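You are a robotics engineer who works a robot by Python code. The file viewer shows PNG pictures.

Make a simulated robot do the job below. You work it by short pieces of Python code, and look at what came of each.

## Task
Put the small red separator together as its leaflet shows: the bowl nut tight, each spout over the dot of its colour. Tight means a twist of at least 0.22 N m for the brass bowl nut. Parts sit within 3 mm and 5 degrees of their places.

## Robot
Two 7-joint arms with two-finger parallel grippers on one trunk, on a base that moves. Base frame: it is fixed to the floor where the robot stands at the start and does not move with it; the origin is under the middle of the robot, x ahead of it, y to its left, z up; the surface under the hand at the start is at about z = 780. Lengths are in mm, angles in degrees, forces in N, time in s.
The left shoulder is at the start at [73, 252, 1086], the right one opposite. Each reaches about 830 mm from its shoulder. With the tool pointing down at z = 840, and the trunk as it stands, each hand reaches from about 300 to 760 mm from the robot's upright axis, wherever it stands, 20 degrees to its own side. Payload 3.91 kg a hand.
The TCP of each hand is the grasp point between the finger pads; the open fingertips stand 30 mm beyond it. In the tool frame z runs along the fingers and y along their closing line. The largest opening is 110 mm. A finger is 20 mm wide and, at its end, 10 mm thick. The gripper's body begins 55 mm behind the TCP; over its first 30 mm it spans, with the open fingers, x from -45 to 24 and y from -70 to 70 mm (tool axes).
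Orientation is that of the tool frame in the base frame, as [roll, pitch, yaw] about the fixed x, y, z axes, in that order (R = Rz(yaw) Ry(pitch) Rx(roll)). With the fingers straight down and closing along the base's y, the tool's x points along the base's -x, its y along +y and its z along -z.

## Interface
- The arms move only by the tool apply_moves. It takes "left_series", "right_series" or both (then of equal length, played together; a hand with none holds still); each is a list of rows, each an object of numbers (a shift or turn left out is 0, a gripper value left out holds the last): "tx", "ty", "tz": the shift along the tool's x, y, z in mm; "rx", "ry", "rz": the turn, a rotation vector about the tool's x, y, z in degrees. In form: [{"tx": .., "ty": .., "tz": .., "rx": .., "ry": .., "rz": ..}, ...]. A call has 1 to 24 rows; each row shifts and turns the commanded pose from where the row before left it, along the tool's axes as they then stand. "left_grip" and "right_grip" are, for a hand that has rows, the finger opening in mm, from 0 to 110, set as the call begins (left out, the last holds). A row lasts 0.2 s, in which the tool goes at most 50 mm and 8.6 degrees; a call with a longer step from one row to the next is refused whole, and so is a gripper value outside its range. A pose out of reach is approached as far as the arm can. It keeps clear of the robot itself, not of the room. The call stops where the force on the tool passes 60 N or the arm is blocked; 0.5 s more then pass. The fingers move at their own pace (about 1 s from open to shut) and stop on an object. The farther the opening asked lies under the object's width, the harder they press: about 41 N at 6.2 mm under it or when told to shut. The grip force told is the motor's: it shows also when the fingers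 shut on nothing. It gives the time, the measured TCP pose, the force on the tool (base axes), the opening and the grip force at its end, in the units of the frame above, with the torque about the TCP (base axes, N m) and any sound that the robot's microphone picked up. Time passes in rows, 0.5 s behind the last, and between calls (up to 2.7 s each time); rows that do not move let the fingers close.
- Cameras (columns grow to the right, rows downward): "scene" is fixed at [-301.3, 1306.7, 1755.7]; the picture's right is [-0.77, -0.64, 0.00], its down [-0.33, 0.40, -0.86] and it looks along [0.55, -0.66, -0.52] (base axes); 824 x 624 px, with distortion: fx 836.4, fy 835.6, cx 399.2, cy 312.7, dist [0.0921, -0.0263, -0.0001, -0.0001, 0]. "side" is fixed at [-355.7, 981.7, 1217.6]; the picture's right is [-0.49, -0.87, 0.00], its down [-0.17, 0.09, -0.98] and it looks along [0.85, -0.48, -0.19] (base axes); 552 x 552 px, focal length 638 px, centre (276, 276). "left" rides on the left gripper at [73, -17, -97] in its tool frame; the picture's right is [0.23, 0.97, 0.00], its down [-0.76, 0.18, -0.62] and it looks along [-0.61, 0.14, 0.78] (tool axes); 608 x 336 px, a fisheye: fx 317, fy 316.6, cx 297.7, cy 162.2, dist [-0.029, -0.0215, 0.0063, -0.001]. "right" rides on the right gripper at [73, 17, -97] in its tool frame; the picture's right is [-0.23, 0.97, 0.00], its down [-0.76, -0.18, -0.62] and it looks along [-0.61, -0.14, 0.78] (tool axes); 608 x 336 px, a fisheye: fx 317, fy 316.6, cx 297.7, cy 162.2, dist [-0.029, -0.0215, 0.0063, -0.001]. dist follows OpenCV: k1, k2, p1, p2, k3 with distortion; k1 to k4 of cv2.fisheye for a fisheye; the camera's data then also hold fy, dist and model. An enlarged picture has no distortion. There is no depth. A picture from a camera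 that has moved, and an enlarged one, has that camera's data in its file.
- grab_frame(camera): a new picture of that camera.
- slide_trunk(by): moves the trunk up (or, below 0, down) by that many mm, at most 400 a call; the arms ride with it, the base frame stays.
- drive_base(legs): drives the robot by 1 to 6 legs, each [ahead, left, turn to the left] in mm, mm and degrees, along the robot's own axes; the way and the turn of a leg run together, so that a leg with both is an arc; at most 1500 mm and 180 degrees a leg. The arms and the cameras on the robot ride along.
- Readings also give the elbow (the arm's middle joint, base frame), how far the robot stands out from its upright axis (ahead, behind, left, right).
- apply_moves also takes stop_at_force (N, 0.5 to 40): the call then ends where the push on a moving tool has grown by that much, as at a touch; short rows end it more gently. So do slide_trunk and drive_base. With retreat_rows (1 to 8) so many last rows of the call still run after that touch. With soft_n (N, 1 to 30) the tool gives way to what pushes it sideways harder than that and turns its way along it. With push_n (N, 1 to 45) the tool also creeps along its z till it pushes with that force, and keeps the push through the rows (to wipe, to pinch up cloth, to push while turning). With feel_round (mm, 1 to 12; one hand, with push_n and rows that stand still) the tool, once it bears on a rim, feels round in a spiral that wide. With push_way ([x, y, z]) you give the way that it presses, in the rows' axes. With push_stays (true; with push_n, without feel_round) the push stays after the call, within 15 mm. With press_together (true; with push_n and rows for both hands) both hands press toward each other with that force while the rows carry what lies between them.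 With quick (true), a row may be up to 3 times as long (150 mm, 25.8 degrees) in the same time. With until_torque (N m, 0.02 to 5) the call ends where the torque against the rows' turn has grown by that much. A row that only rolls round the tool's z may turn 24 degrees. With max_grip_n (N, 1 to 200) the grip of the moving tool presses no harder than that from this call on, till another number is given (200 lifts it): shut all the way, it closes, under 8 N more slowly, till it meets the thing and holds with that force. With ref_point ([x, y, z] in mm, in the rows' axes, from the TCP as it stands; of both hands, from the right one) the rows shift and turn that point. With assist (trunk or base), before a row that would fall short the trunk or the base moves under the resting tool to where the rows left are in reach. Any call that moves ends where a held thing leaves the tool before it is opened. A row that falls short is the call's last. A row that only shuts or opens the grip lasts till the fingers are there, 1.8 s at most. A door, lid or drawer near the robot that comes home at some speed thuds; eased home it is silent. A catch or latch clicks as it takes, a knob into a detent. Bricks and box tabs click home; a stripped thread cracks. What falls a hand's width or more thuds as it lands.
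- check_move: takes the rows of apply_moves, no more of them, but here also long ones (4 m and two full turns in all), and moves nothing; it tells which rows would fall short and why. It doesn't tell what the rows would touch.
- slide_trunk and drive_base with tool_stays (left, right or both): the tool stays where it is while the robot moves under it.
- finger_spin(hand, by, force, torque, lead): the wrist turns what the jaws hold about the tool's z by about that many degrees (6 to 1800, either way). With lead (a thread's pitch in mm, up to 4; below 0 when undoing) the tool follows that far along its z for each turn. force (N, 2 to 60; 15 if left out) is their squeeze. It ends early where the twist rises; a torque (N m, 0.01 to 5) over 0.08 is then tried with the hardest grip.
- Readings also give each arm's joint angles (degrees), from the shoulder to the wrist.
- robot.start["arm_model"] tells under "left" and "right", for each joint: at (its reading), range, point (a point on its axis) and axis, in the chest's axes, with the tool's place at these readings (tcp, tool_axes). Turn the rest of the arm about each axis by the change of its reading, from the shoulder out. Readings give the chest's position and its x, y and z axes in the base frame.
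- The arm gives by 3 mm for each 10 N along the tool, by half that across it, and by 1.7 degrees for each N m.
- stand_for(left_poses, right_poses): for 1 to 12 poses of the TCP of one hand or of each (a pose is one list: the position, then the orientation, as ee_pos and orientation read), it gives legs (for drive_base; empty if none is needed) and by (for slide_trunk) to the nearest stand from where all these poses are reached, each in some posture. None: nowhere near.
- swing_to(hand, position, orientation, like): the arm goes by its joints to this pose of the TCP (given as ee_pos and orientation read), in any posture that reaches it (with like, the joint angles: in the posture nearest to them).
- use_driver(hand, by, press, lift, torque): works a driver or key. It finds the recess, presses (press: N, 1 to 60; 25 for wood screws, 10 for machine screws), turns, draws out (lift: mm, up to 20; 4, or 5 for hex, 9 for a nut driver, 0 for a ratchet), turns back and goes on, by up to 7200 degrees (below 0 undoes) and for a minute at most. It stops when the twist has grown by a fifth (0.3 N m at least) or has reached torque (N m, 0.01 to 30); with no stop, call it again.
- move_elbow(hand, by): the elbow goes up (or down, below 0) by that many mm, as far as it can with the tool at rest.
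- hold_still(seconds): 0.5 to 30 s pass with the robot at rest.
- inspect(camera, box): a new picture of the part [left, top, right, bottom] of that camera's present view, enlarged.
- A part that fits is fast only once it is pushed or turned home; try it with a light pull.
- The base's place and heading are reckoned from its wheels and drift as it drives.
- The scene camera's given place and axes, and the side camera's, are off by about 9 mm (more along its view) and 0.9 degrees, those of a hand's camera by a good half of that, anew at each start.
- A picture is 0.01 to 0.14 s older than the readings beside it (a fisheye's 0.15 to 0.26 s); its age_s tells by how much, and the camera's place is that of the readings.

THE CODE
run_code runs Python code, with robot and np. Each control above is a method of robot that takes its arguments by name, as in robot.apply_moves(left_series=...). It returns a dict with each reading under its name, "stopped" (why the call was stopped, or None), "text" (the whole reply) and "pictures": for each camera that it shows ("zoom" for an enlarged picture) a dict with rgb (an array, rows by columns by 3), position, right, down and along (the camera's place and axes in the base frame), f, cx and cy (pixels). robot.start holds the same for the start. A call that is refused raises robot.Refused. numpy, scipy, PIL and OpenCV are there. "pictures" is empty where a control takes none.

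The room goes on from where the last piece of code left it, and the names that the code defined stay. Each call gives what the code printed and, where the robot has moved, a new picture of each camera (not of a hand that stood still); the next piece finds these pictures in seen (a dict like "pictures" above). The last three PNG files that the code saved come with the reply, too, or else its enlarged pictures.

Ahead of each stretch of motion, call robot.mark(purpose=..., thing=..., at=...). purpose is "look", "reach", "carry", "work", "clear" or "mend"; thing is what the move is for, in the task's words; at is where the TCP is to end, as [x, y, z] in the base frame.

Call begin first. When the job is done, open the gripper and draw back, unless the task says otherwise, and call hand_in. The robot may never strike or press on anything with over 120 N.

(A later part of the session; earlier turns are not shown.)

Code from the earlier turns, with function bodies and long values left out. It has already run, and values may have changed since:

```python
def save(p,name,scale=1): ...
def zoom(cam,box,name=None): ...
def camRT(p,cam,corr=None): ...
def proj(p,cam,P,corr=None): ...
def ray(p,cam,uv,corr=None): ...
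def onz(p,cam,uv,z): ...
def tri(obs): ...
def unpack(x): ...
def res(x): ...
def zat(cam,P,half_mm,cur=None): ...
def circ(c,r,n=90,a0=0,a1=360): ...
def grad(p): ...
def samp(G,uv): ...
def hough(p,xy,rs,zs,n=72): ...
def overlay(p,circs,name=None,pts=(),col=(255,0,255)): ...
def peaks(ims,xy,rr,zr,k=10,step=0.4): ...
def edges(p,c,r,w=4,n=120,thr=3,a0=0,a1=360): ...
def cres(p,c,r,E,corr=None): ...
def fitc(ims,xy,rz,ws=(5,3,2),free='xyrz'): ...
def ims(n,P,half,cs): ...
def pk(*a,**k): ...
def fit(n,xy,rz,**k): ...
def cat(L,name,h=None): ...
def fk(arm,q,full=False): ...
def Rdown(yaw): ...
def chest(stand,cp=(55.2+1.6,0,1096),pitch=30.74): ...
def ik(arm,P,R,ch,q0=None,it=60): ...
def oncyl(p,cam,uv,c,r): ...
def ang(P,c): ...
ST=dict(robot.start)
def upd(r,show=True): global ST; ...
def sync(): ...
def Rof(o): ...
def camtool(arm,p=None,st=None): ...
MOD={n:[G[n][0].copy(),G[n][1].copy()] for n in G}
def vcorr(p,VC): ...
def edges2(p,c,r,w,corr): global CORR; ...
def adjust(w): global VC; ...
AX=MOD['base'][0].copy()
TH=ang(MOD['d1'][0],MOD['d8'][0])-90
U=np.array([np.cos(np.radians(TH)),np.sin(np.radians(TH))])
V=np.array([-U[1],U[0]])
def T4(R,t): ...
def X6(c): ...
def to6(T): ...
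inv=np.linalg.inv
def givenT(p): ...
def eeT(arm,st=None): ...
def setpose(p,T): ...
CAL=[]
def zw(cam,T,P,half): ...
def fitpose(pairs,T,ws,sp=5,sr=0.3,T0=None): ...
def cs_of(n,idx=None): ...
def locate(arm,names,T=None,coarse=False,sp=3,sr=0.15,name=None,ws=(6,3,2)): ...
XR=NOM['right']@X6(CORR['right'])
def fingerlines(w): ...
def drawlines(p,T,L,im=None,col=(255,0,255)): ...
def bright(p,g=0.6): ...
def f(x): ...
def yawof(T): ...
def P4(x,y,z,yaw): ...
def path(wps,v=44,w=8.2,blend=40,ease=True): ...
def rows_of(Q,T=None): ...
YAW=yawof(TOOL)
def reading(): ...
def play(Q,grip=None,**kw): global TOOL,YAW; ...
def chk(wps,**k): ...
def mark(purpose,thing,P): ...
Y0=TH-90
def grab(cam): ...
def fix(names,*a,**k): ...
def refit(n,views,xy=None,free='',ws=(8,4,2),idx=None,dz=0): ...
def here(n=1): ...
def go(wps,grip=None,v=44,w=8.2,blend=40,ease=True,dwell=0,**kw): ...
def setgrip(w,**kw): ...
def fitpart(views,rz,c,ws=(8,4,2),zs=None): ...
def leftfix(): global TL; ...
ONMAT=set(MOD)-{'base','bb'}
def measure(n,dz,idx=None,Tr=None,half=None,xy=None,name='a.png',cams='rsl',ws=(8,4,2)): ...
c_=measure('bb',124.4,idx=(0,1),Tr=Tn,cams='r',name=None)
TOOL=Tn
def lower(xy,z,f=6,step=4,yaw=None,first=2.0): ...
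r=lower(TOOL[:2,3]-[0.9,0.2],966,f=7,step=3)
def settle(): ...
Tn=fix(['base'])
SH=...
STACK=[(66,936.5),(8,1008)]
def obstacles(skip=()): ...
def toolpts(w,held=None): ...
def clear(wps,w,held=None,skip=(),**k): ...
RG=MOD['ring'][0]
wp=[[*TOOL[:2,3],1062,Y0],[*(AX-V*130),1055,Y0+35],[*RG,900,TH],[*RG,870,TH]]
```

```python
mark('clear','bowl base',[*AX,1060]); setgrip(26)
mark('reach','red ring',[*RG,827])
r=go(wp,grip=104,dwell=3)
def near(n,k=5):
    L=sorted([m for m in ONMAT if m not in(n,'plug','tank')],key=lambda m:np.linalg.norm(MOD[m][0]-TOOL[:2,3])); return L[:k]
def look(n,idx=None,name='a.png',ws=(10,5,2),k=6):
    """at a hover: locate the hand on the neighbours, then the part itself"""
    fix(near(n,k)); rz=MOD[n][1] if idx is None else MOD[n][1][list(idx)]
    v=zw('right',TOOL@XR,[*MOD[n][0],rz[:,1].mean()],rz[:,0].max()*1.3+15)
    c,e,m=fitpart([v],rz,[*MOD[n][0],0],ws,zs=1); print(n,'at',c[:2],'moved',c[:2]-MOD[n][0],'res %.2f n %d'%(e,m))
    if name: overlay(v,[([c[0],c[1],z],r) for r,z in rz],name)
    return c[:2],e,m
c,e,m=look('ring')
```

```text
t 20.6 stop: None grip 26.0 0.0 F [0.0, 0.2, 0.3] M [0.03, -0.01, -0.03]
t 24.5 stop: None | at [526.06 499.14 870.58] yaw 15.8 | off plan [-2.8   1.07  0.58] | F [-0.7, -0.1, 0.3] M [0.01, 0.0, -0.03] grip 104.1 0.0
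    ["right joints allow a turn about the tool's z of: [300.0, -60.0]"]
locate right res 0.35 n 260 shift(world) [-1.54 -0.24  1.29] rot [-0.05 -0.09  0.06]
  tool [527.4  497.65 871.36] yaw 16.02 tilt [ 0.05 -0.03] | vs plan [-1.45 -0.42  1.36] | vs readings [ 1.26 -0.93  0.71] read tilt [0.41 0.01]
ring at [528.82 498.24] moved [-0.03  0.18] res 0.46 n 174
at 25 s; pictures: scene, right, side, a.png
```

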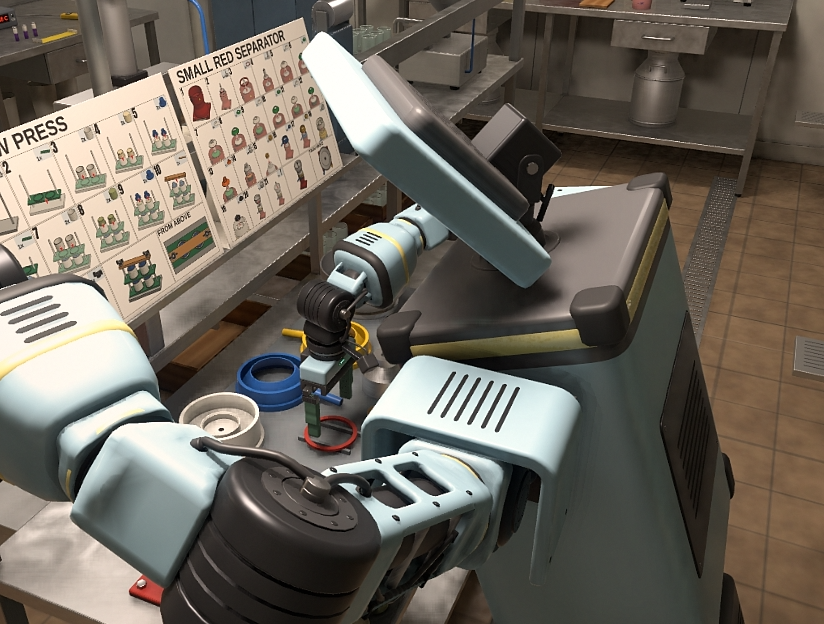

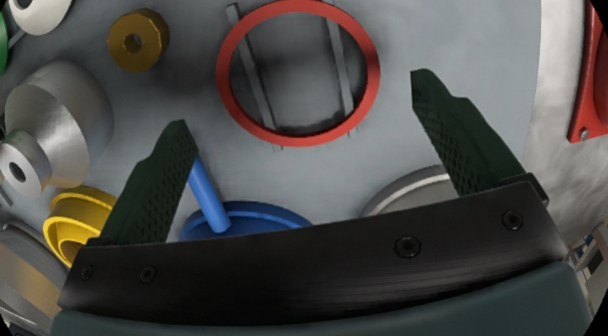

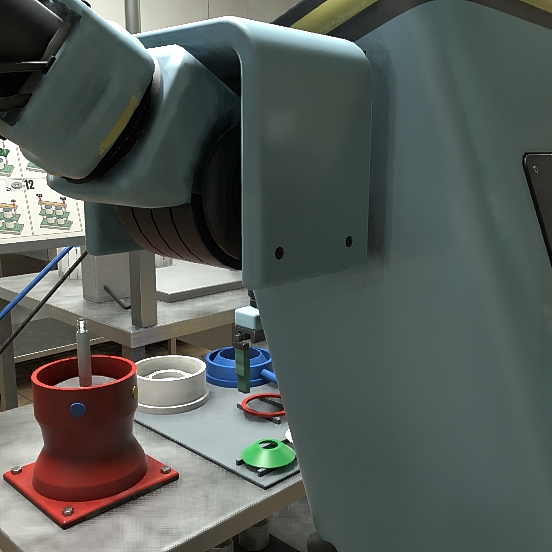

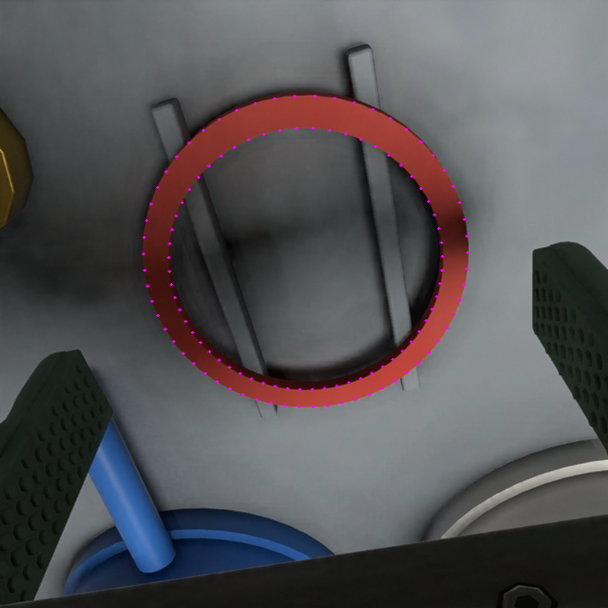

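```python
RG=c
mark('reach','red ring',[*RG,829])
r=go([[*RG,860,TH],[*RG,829,TH]],v=25,blend=5)
setgrip(0,max_grip_n=20)
assert 86<ST['right_grip_width']<94
ONMAT.discard('ring')
wp=[[*RG,900,TH],[*(AX-V*150),1062,TH-25],[*AX,1062,TH-45],[*AX,975,TH-45]]
clear(wp,92,held=(0,0,46,31),blend=[40,60,25])
```

```text
t 25.6 stop: None | at [528.76 500.34 828.88] yaw 15.9 | off plan [-0.06  2.09 -0.12] | F [0.3, -0.1, 0.2] M [-0.01, -0.01, -0.04] grip 104.1 0.1
    ["right joints allow a turn about the tool's z of: [290.0, -60.0]"]
t 26.8 stop: None grip 91.1 19.4 F [0.7, 0.2, 0.6] M [-0.04, 0.01, 0.0]
rows 15 clearance {'sep': 5.5, 'bluepipe': 20.2}
at 27 s; pictures: scene, right, side
```

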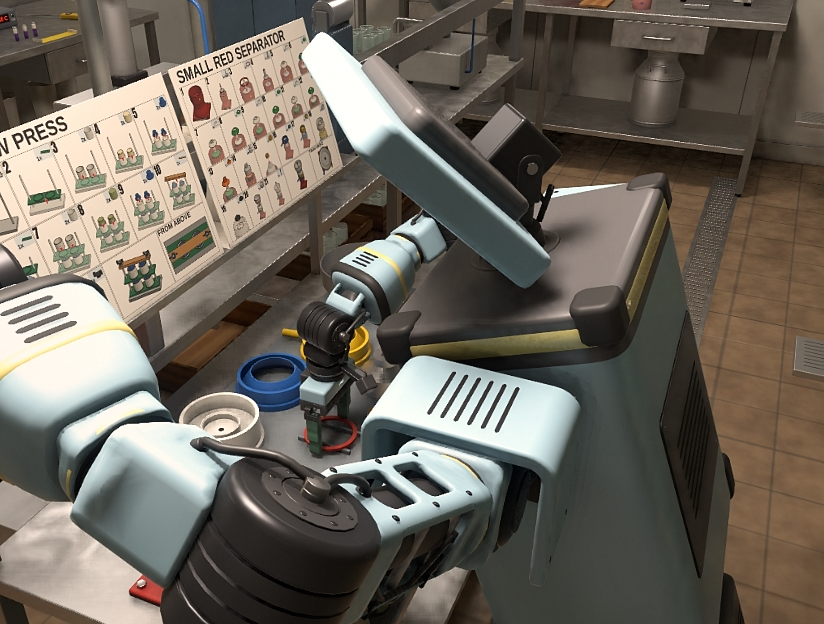

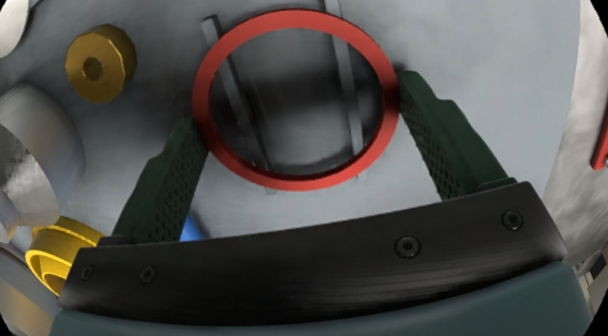

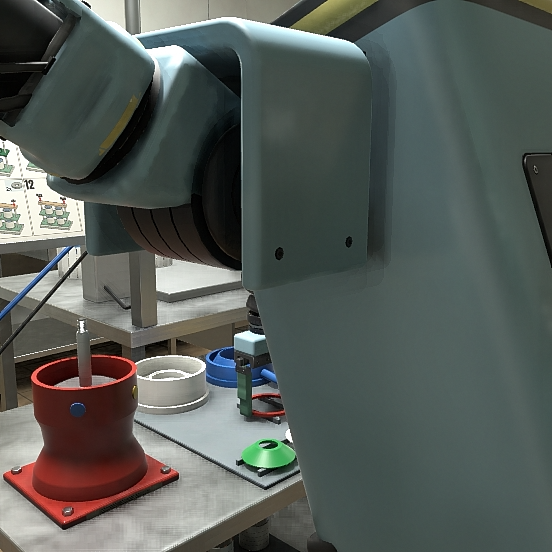

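```python
mark('carry','red ring',[*AX,955.5])
r=go(wp,blend=[40,60,25],dwell=3)
MOD['seat']=[AX+[0.1,0.3],np.array([(35.8,917.6),(46.3,912.4)])]
Tn=fix(['base']); leftfix()
c=measure('ring',TOOL[2,3]-829)
```

```text
t 30.5 stop: None | at [456.46 812.64 973.68] yaw -28.8 | off plan [-0.82  2.2  -1.32] | F [0.0, -0.1, 0.5] M [-0.03, 0.0, 0.0] grip 91.1 19.0
    ["right joints allow a turn about the tool's z of: [220.0, -120.0]"]
locate right res 0.24 n 123 shift(world) [ 0.02  0.4  -0.91] rot [0.01 0.01 0.  ]
  tool [457.3  810.85 974.09] yaw -28.87 tilt [0.   0.01] | vs plan [ 0.02  0.41 -0.91] | vs readings [-0.02 -1.57  0.53] read tilt [0.27 0.08]
locate left res 0.27 n 148 shift(world) [-0.07 -0.08  0.04] rot [-0.   -0.01 -0.  ]
ring all: off axis [-1.02  0.93] dz 145.43 res 0.55 n 352
    r [-1.    0.98] res 0.30 n 140
    s [-1.43  1.16] res 1.00 n 73
    l [-1.07  0.75] res 0.41 n 145
at 31 s; pictures: scene, right, side, a.png
```

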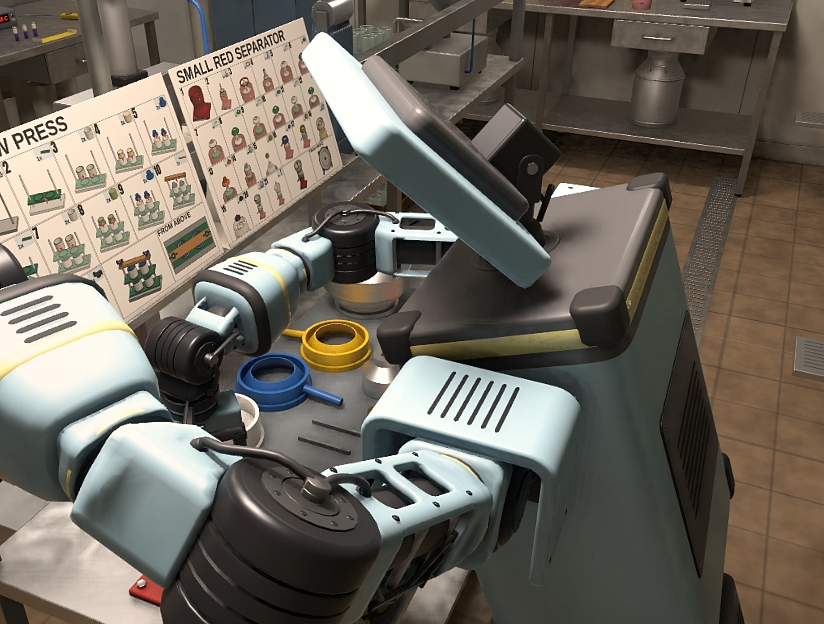

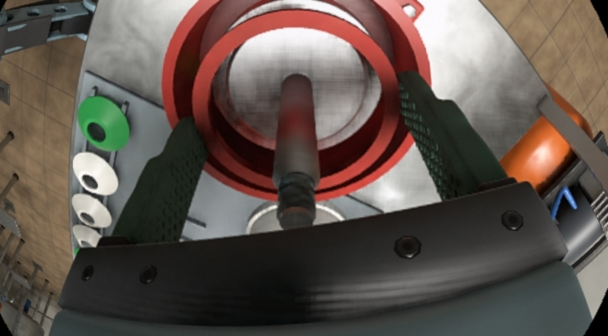

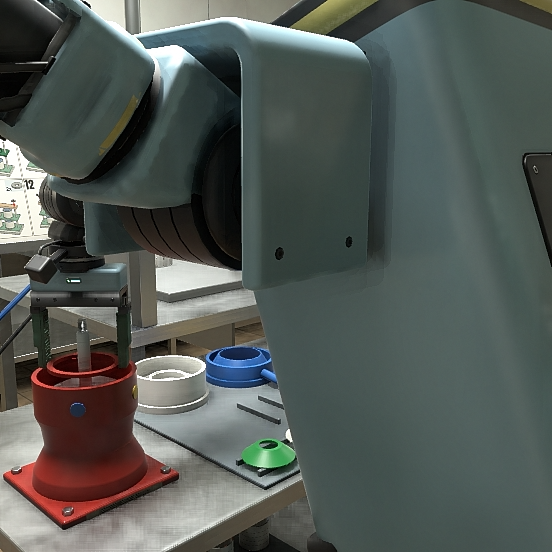

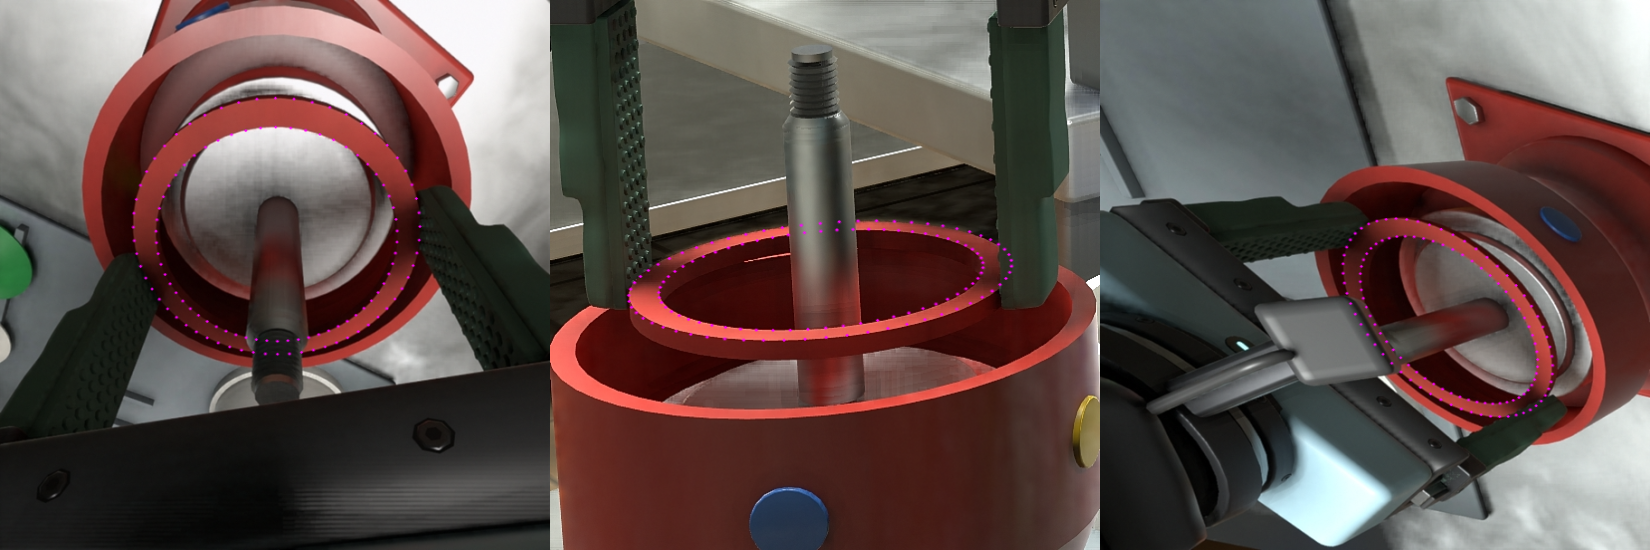

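```python
r=lower(TOOL[:2,3]+MOD['seat'][0]-c[:2],955.5,f=4,step=4)
assert not r['stopped']
mark('clear','red ring',[*AX,1062]); setgrip(95.5); settle()
Tn=fix(['base']); leftfix()
c=measure('ring',114.1,cams='rl')
```

```text
t 32.1 stop: None | at [459.86 810.54 956.38] yaw -28.8 | off plan [1.43 0.32 0.88] | F [-0.7, 0.3, -0.4] M [-0.04, 0.04, -0.01] grip 91.1 19.2
    ["right joints allow a turn about the tool's z of: [220.0, -110.0]"]
t 32.9 stop: None grip 95.2 0.1 F [1.1, 0.7, -0.2] M [-0.03, 0.04, -0.01]
locate right res 0.23 n 111 shift(world) [ 0.24 -0.48  0.47] rot [-0.  0.  0.]
  tool [458.67 809.73 955.97] yaw -28.87 tilt [0.01 0.  ] | vs plan [ 0.25 -0.48  0.47] | vs readings [-0.61 -1.14  0.26] read tilt [ 0.31 -0.06]
locate left res 0.28 n 140 shift(world) [-0.09  0.1  -0.08] rot [ 0.   -0.01  0.  ]
ring all: off axis [0.58 0.13] dz 114.33 res 0.24 n 274
    r [0.58 0.15] res 0.29 n 127
    l [0.58 0.11] res 0.23 n 147
at 33 s; pictures: scene, right, side, a.png
```

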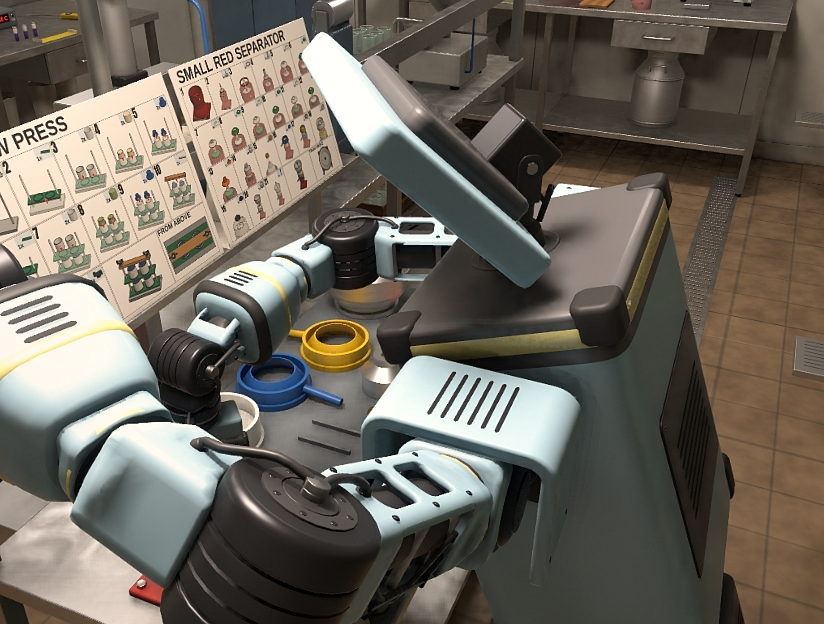

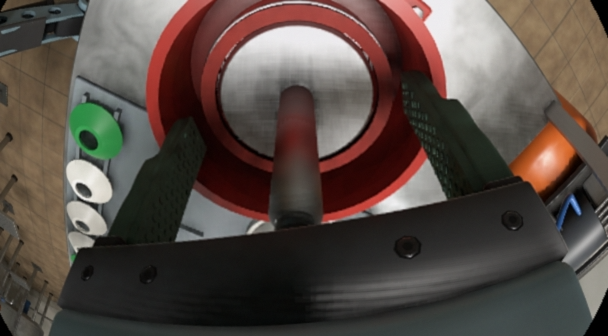

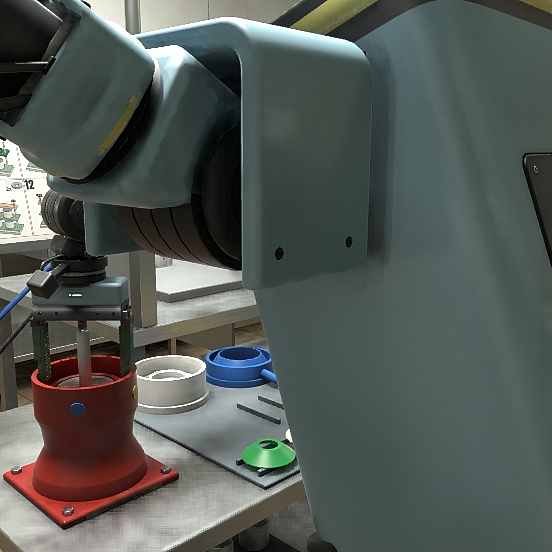

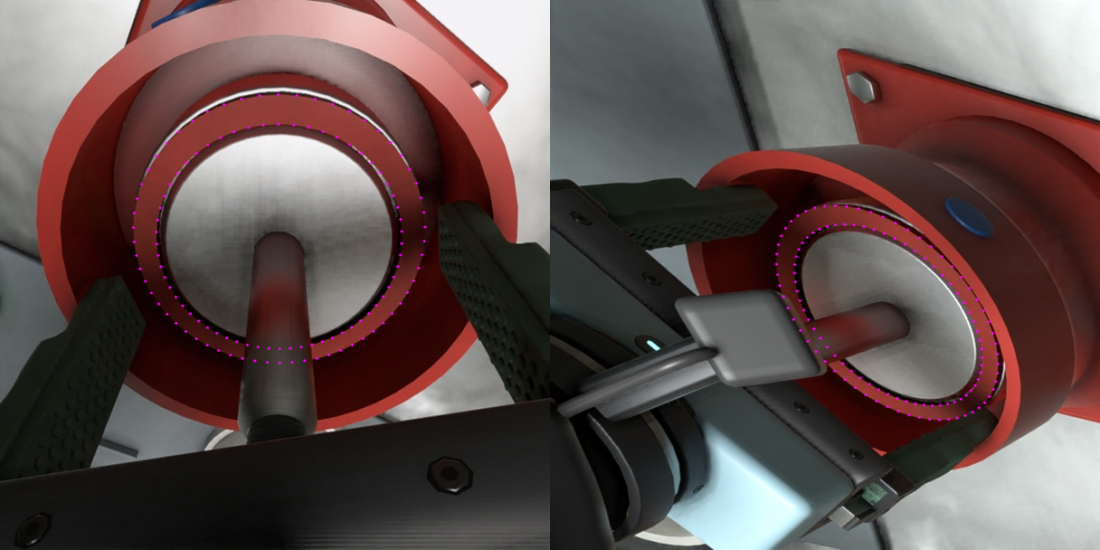

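```python
D=MOD['dist'][0]; YD=TH-66
wp=[[*TOOL[:2,3],1062,YAW],[*(AX-V*130),1058,YAW-4],[*D,985,YD],[*D,915,YD]]
clear(wp+[[*D,862,YD]],48,skip=('dist',),blend=[30,60,45,10]); chk(wp+[[*D,862,YD]])
mark('reach','distributor',[*D,862])
r=go(wp,grip=48,blend=[30,60,45],dwell=3)
c,e,m=look('dist')
```

```text
rows 22 clearance {'sep': -10.5}
every row is in reach
t 38.3 stop: None | at [608.46 183.34 915.28] yaw -50.1 | off plan [-1.08  0.28  0.28] | F [-0.2, 0.3, 1.3] M [0.0, 0.01, -0.04] grip 48.0 0.1
    ["right joints allow a turn about the tool's z of: [260.0, -70.0]"]
locate right res 0.24 n 795 shift(world) [0.69 0.45 0.24] rot [-0.    0.07  0.12]
  tool [610.36 183.57 915.24] yaw -49.92 tilt [0.12 0.05] | vs plan [0.83 0.51 0.24] | vs readings [ 1.47 -0.34 -0.11] read tilt [ 0.35 -0.1 ]
dist at [609.63 183.02] moved [ 0.1  -0.03] res 0.25 n 287
at 38 s; pictures: scene, right, side, a.png
```

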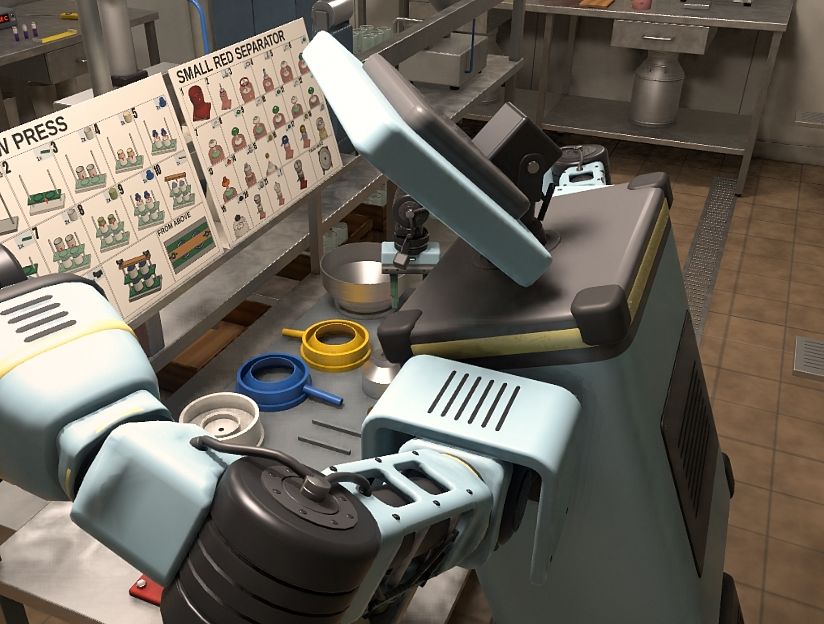

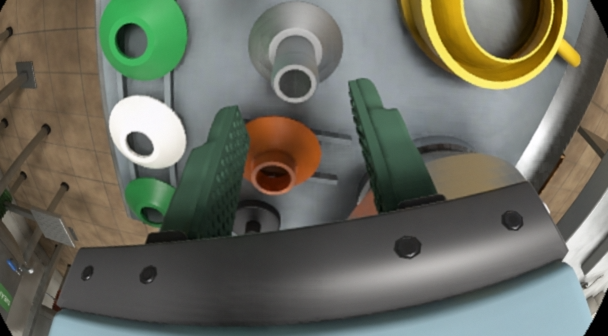

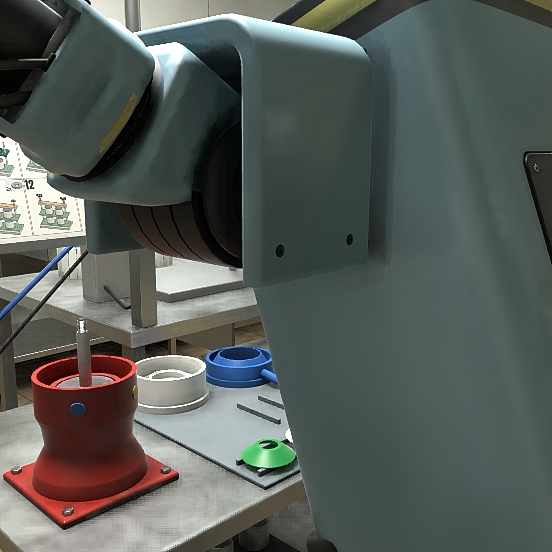

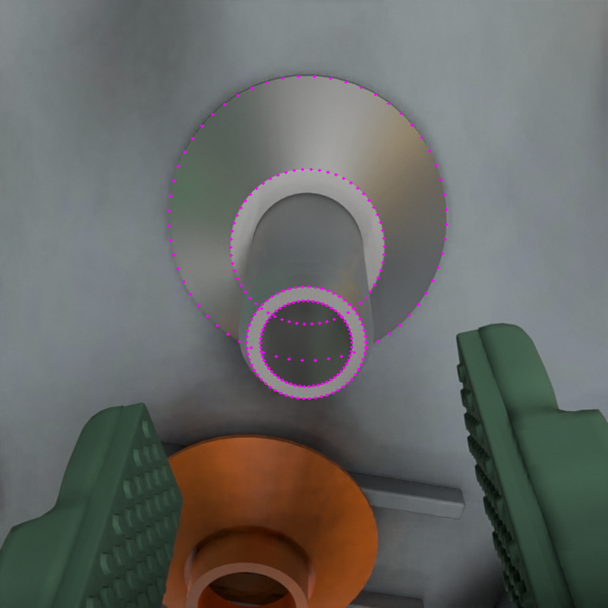

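```python
D=c
r=go([[*D,905,YD],[*D,862,YD]],v=25,blend=5)
setgrip(0,max_grip_n=30)
assert 22<ST['right_grip_width']<28
ONMAT.discard('dist')
wp=[[*D,1020,YD],[*(AX-V*140),1112,YD],[*AX,1112,YD],[*AX,1089,YD]]
clear(wp,26,held=(0,0,34,73),blend=[60,60,18])
mark('carry','distributor',[*AX,990.6])
r=go(wp,blend=[60,60,18],dwell=3)
Tn=fix(['base']); leftfix()
c=measure('dist',TOOL[2,3]-862)
```

```text
t 39.8 stop: None | at [608.96 184.24 862.78] yaw -50.1 | off plan [-0.68  1.21  0.78] | F [-0.1, -0.2, -0.3] M [0.02, -0.02, 0.02] grip 48.0 0.0
    ["right joints allow a turn about the tool's z of: [260.0, -70.0]"]
t 41.3 stop: None grip 25.3 24.6 F [0.3, -0.8, 0.0] M [-0.04, 0.02, -0.01]
rows 21 clearance {'sep': 8.3, 'orange': 20.5}
t 46.2 stop: None | at [ 457.76  811.54 1087.18] yaw -50.1 | off plan [ 0.48  1.1  -1.82] | F [0.9, 0.0, -1.0] M [-0.03, -0.01, 0.0] grip 25.3 25.0
    ["right joints allow a turn about the tool's z of: [210.0, -140.0]"]
locate right res 0.25 n 99 shift(world) [-0.76 -0.39 -0.94] rot [ 0.   -0.01 -0.  ]
  tool [ 456.5   810.05 1088.05] yaw -49.88 tilt [-0.01 -0.  ] | vs plan [-0.78 -0.39 -0.95] | vs readings [-1.17 -1.88  0.54] read tilt [ 0.05 -0.22]
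locate left res 0.25 n 221 shift(world) [ 0.12 -0.08 -0.11] rot [0.01 0.02 0.01]
dist all: off axis [-0.72 -0.42] dz 225.15 res 0.71 n 517
    r [-0.87 -0.6 ] res 0.53 n 192
    s [-1.22 -0.14] res 0.27 n 178
    l [-0.37 -0.5 ] res 0.25 n 268
at 46 s; pictures: scene, right, side, a.png
```

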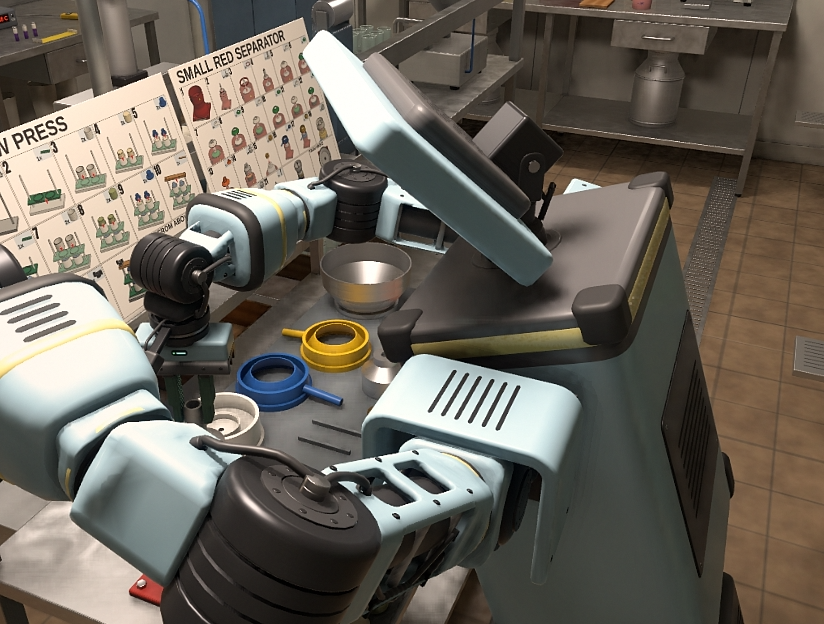

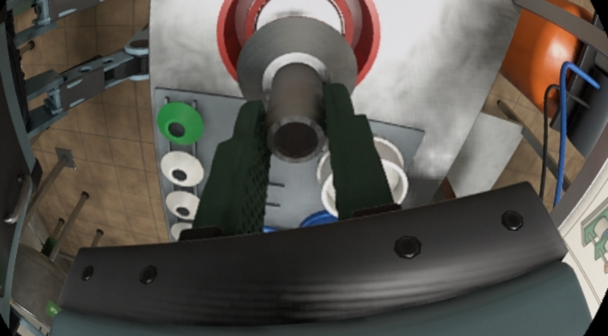

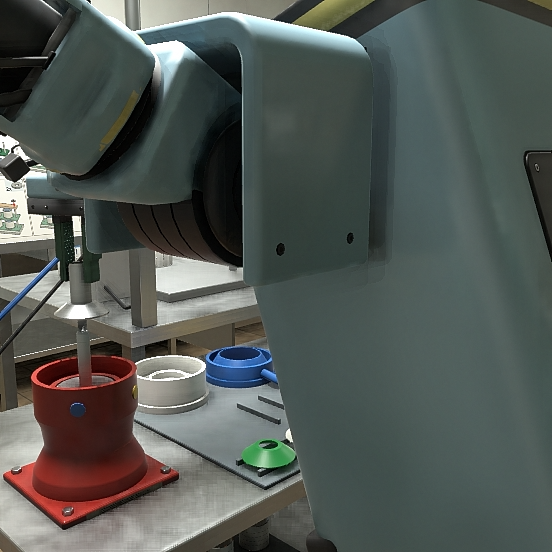

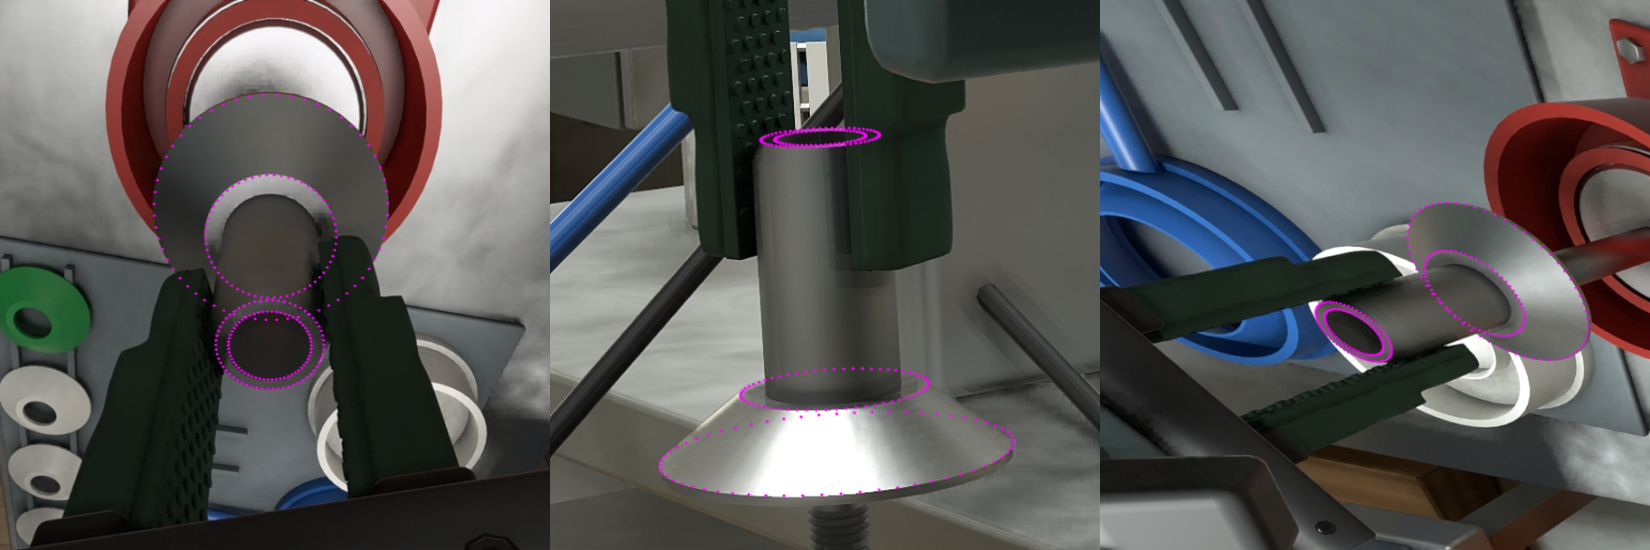

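```python
SP=AX+[0.15,0.2]
r=lower(TOOL[:2,3]+SP-c[:2],987.5,f=6,step=5)
```

```text
t 51.3 stop: stopped in row 21 (right hand): the force on the tool changed by as much as was asked; the commanded pose now lies on the row's line, as far along as the tool got | at [458.76 812.04 990.18] yaw -50.1 | off plan [1.38 1.36 2.68] | F [0.0, 0.1, -0.1] M [-0.03, -0.02, 0.02] grip 25.3 24.3
    ["right joints allow a turn about the tool's z of: [200.0, -140.0]", "stopped in row 21 (right hand): the force on the tool changed by as much as was asked; the commanded pose now lies on the row's line, as far along as the tool got"]
at 51 s; pictures: scene, right, side
```

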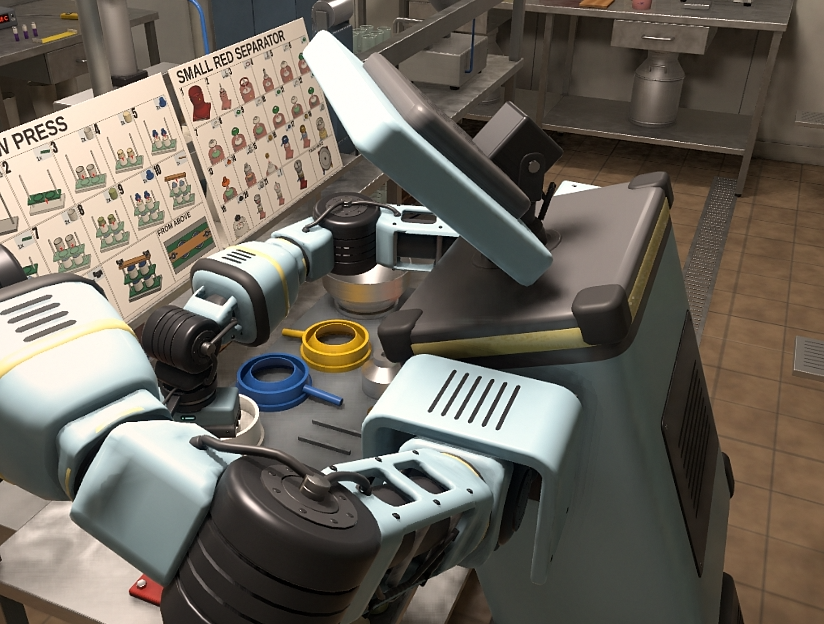

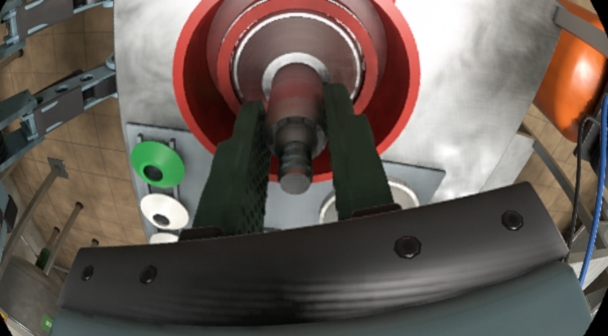

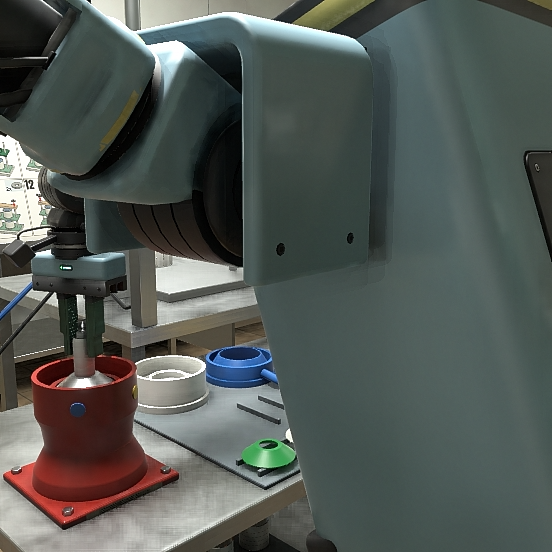

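```python
mark('clear','distributor',[*AX,1060]); setgrip(36); 
Tn=fix(['base']); leftfix()
c=measure('dist',128.6,cams='rsl',name='b.png')
def todisc(n,zh=868):
    P=MOD[n][0]; x0=TOOL[:2,3]; d=P-x0; L=np.linalg.norm(d)
    if n in('d1','d2','d3'): return [[*x0,1058,YAW],[*(x0+d/L*110),1045,YAW+(Y0-YAW)*0.4],[*P,905,Y0],[*P,zh,Y0]],[28,60,25]
    return [[*x0,1058,YAW],[*(x0+d/L*130),1050,YAW+(Y0-YAW)*0.4],[*(P+U*10+V*40),975,Y0],[*P,925,Y0],[*P,zh,Y0]],[28,60,40,20]
STACK=[(66,936.5),(13,984),(8,1008)]
wp,bl=todisc('d2'); clear(wp+[[*MOD['d2'][0],826,Y0]],88,skip=('d2',),blend=bl+[5]); chk(wp+[[*MOD['d2'][0],826,Y0]])
mark('reach','white disc',[*MOD['d2'][0],826])
r=go(wp,grip=88,blend=bl,dwell=3)
c,e,m=look('d2')
```

```text
t 51.9 stop: None grip 35.9 0.1 F [0.1, -0.1, 0.8] M [-0.01, 0.01, -0.01]
locate right res 0.24 n 113 shift(world) [-0.94 -1.5   0.1 ] rot [-0.01 -0.01 -0.  ]
  tool [457.8  810.52 990.28] yaw -49.88 tilt [-0.01 -0.01] | vs plan [-0.96 -1.52  0.1 ] | vs readings [-0.71 -1.41  0.42] read tilt [ 0.05 -0.22]
locate left res 0.27 n 150 shift(world) [0.03 0.02 0.1 ] rot [-0.   -0.01 -0.  ]
dist all: off axis [0.24 0.37] dz 127.97 res 0.37 n 575
    r [0.22 0.32] res 0.46 n 229
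    s [0.11 0.41] res 0.30 n 161
    l [0.4  0.36] res 0.35 n 209
rows 14 clearance {'sep': 21.3}
every row is in reach
t 55.2 stop: None | at [397.46 498.74 868.08] yaw -74.0 | off plan [-1.58  1.8   0.08] | F [-0.2, -0.6, 0.1] M [0.0, 0.01, 0.0] grip 87.9 0.2
    ["right joints allow a turn about the tool's z of: [170.0, -190.0]"]
locate right res 0.23 n 201 shift(world) [-1.07  0.18 -0.21] rot [ 0.02  0.   -0.02]
  tool [397.96 497.15 867.76] yaw -73.86 tilt [-0.01  0.02] | vs plan [-1.07  0.22 -0.24] | vs readings [ 0.13 -1.91 -0.48] read tilt [0.07 0.12]
d2 at [398.98 497.03] moved [-0.05  0.09] res 0.23 n 234
at 55 s; pictures: scene, right, side, b.png, a.png
```

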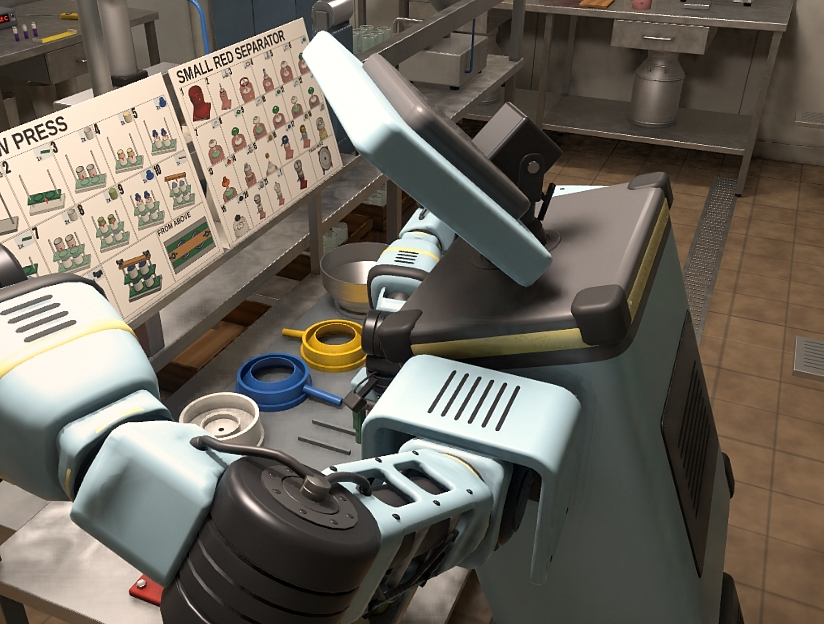

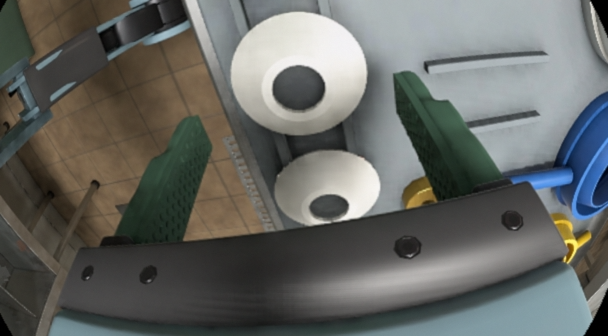

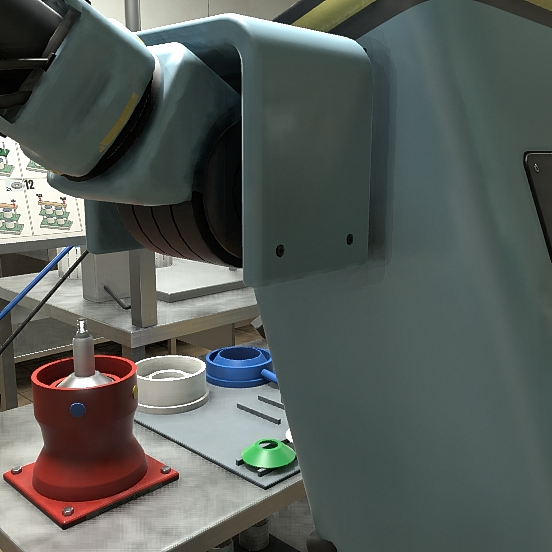

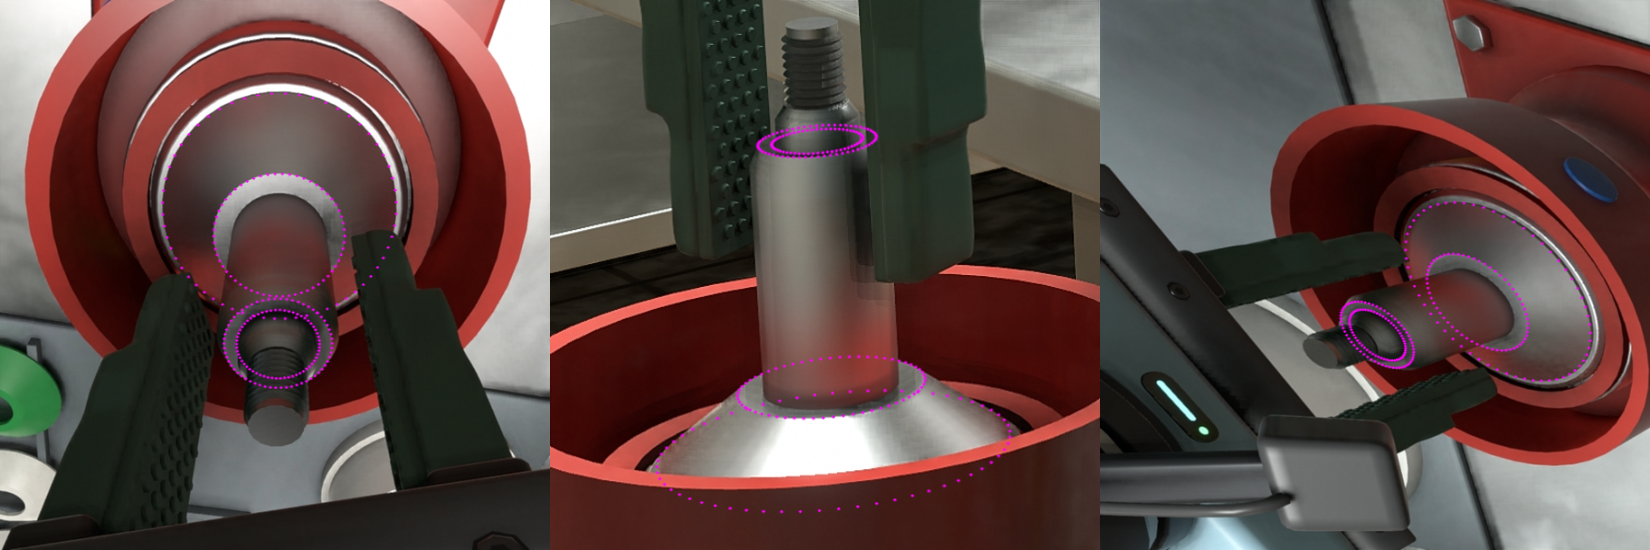

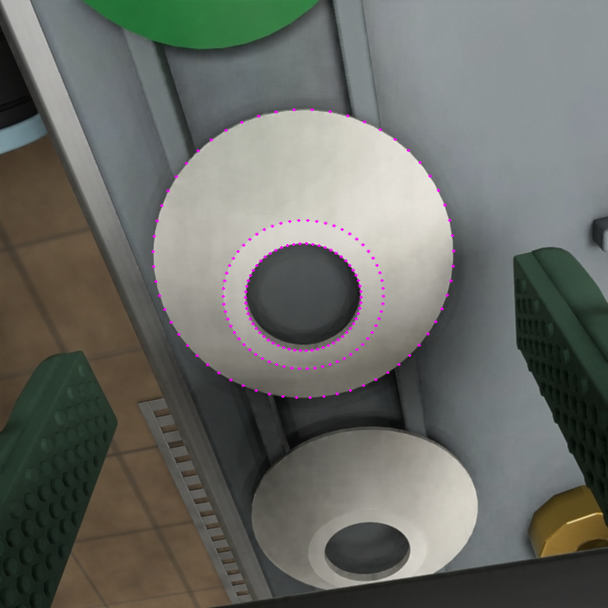

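```python
SP=AX+[0.2,0.3]
ZG=826.0
def carrypath(n,zh=1008):
    P=TOOL[:2,3]; d=AX-P; L=np.linalg.norm(d)
    if n in('d1','d2','d3'): return [[*P,885,YAW],[*(AX-d/L*120),1052,YAW],[*SP,1062,YAW],[*SP,zh,YAW]],[35,60,22]
    return [[*P,925,YAW],[*(AX-d/L*140),1055,YAW],[*SP,1062,YAW],[*SP,zh,YAW]],[45,60,22]
def takedisc(n,c,label,zend):
    mark('reach',label,[*c,ZG])
    go([[*c,858,YAW],[*c,ZG,YAW]],v=25,blend=5)
    setgrip(0,max_grip_n=15)
    assert 71<ST['right_grip_width']<78
    ONMAT.discard(n)
    wp,bl=carrypath(n); clear(wp[:-1],76,held=(0,0,38,28),blend=bl)
    mark('carry',label,[*SP,zend])
    r=go(wp,blend=bl,dwell=3); assert not r['stopped'] and ST['right_grip_width']>70
    fix(['base']); leftfix()
    return measure(n,TOOL[2,3]-ZG)
wp,bl=carrypath('d2'); chk([[*c,ZG,Y0]]+wp)
c=takedisc('d2',c,'white disc',955.5)
```

```text
every row is in reach
t 56.5 stop: None | at [399.06 497.84 825.58] yaw -74.0 | off plan [ 0.07  0.81 -0.42] | F [0.0, -0.2, -0.6] M [0.02, 0.03, 0.01] grip 87.9 0.0
    ["right joints allow a turn about the tool's z of: [200.0, -200.0]"]
t 58.2 stop: None grip 75.5 12.6 F [-0.1, -0.2, 0.5] M [0.01, 0.01, 0.0]
rows 13 clearance {'d1': 13.9, 'd3': 14.7, 'sep': 22.1}
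t 61.7 stop: None | at [ 459.16  811.74 1007.78] yaw -74.0 | off plan [ 1.68  1.   -0.22] | F [-0.3, -0.6, 0.3] M [0.0, 0.02, -0.01] grip 75.5 12.0
    ["right joints allow a turn about the tool's z of: [180.0, -160.0]"]
locate right res 0.23 n 87 shift(world) [ 0.28 -0.02  0.32] rot [0. 0. 0.]
  tool [ 457.76  810.72 1008.32] yaw -73.87 tilt [0. 0.] | vs plan [ 0.28 -0.01  0.32] | vs readings [-1.15 -2.1  -0.43] read tilt [0.1  0.03]
locate left res 0.24 n 198 shift(world) [ 0.09 -0.09 -0.03] rot [-0.    0.02  0.  ]
d2 all: off axis [0.24 0.98] dz 181.85 res 0.27 n 554
    r [0.2 1. ] res 0.27 n 226
    s [0.03 0.86] res 0.24 n 146
    l [0.45 1.  ] res 0.25 n 207
at 62 s; pictures: scene, right, side, a.png
```

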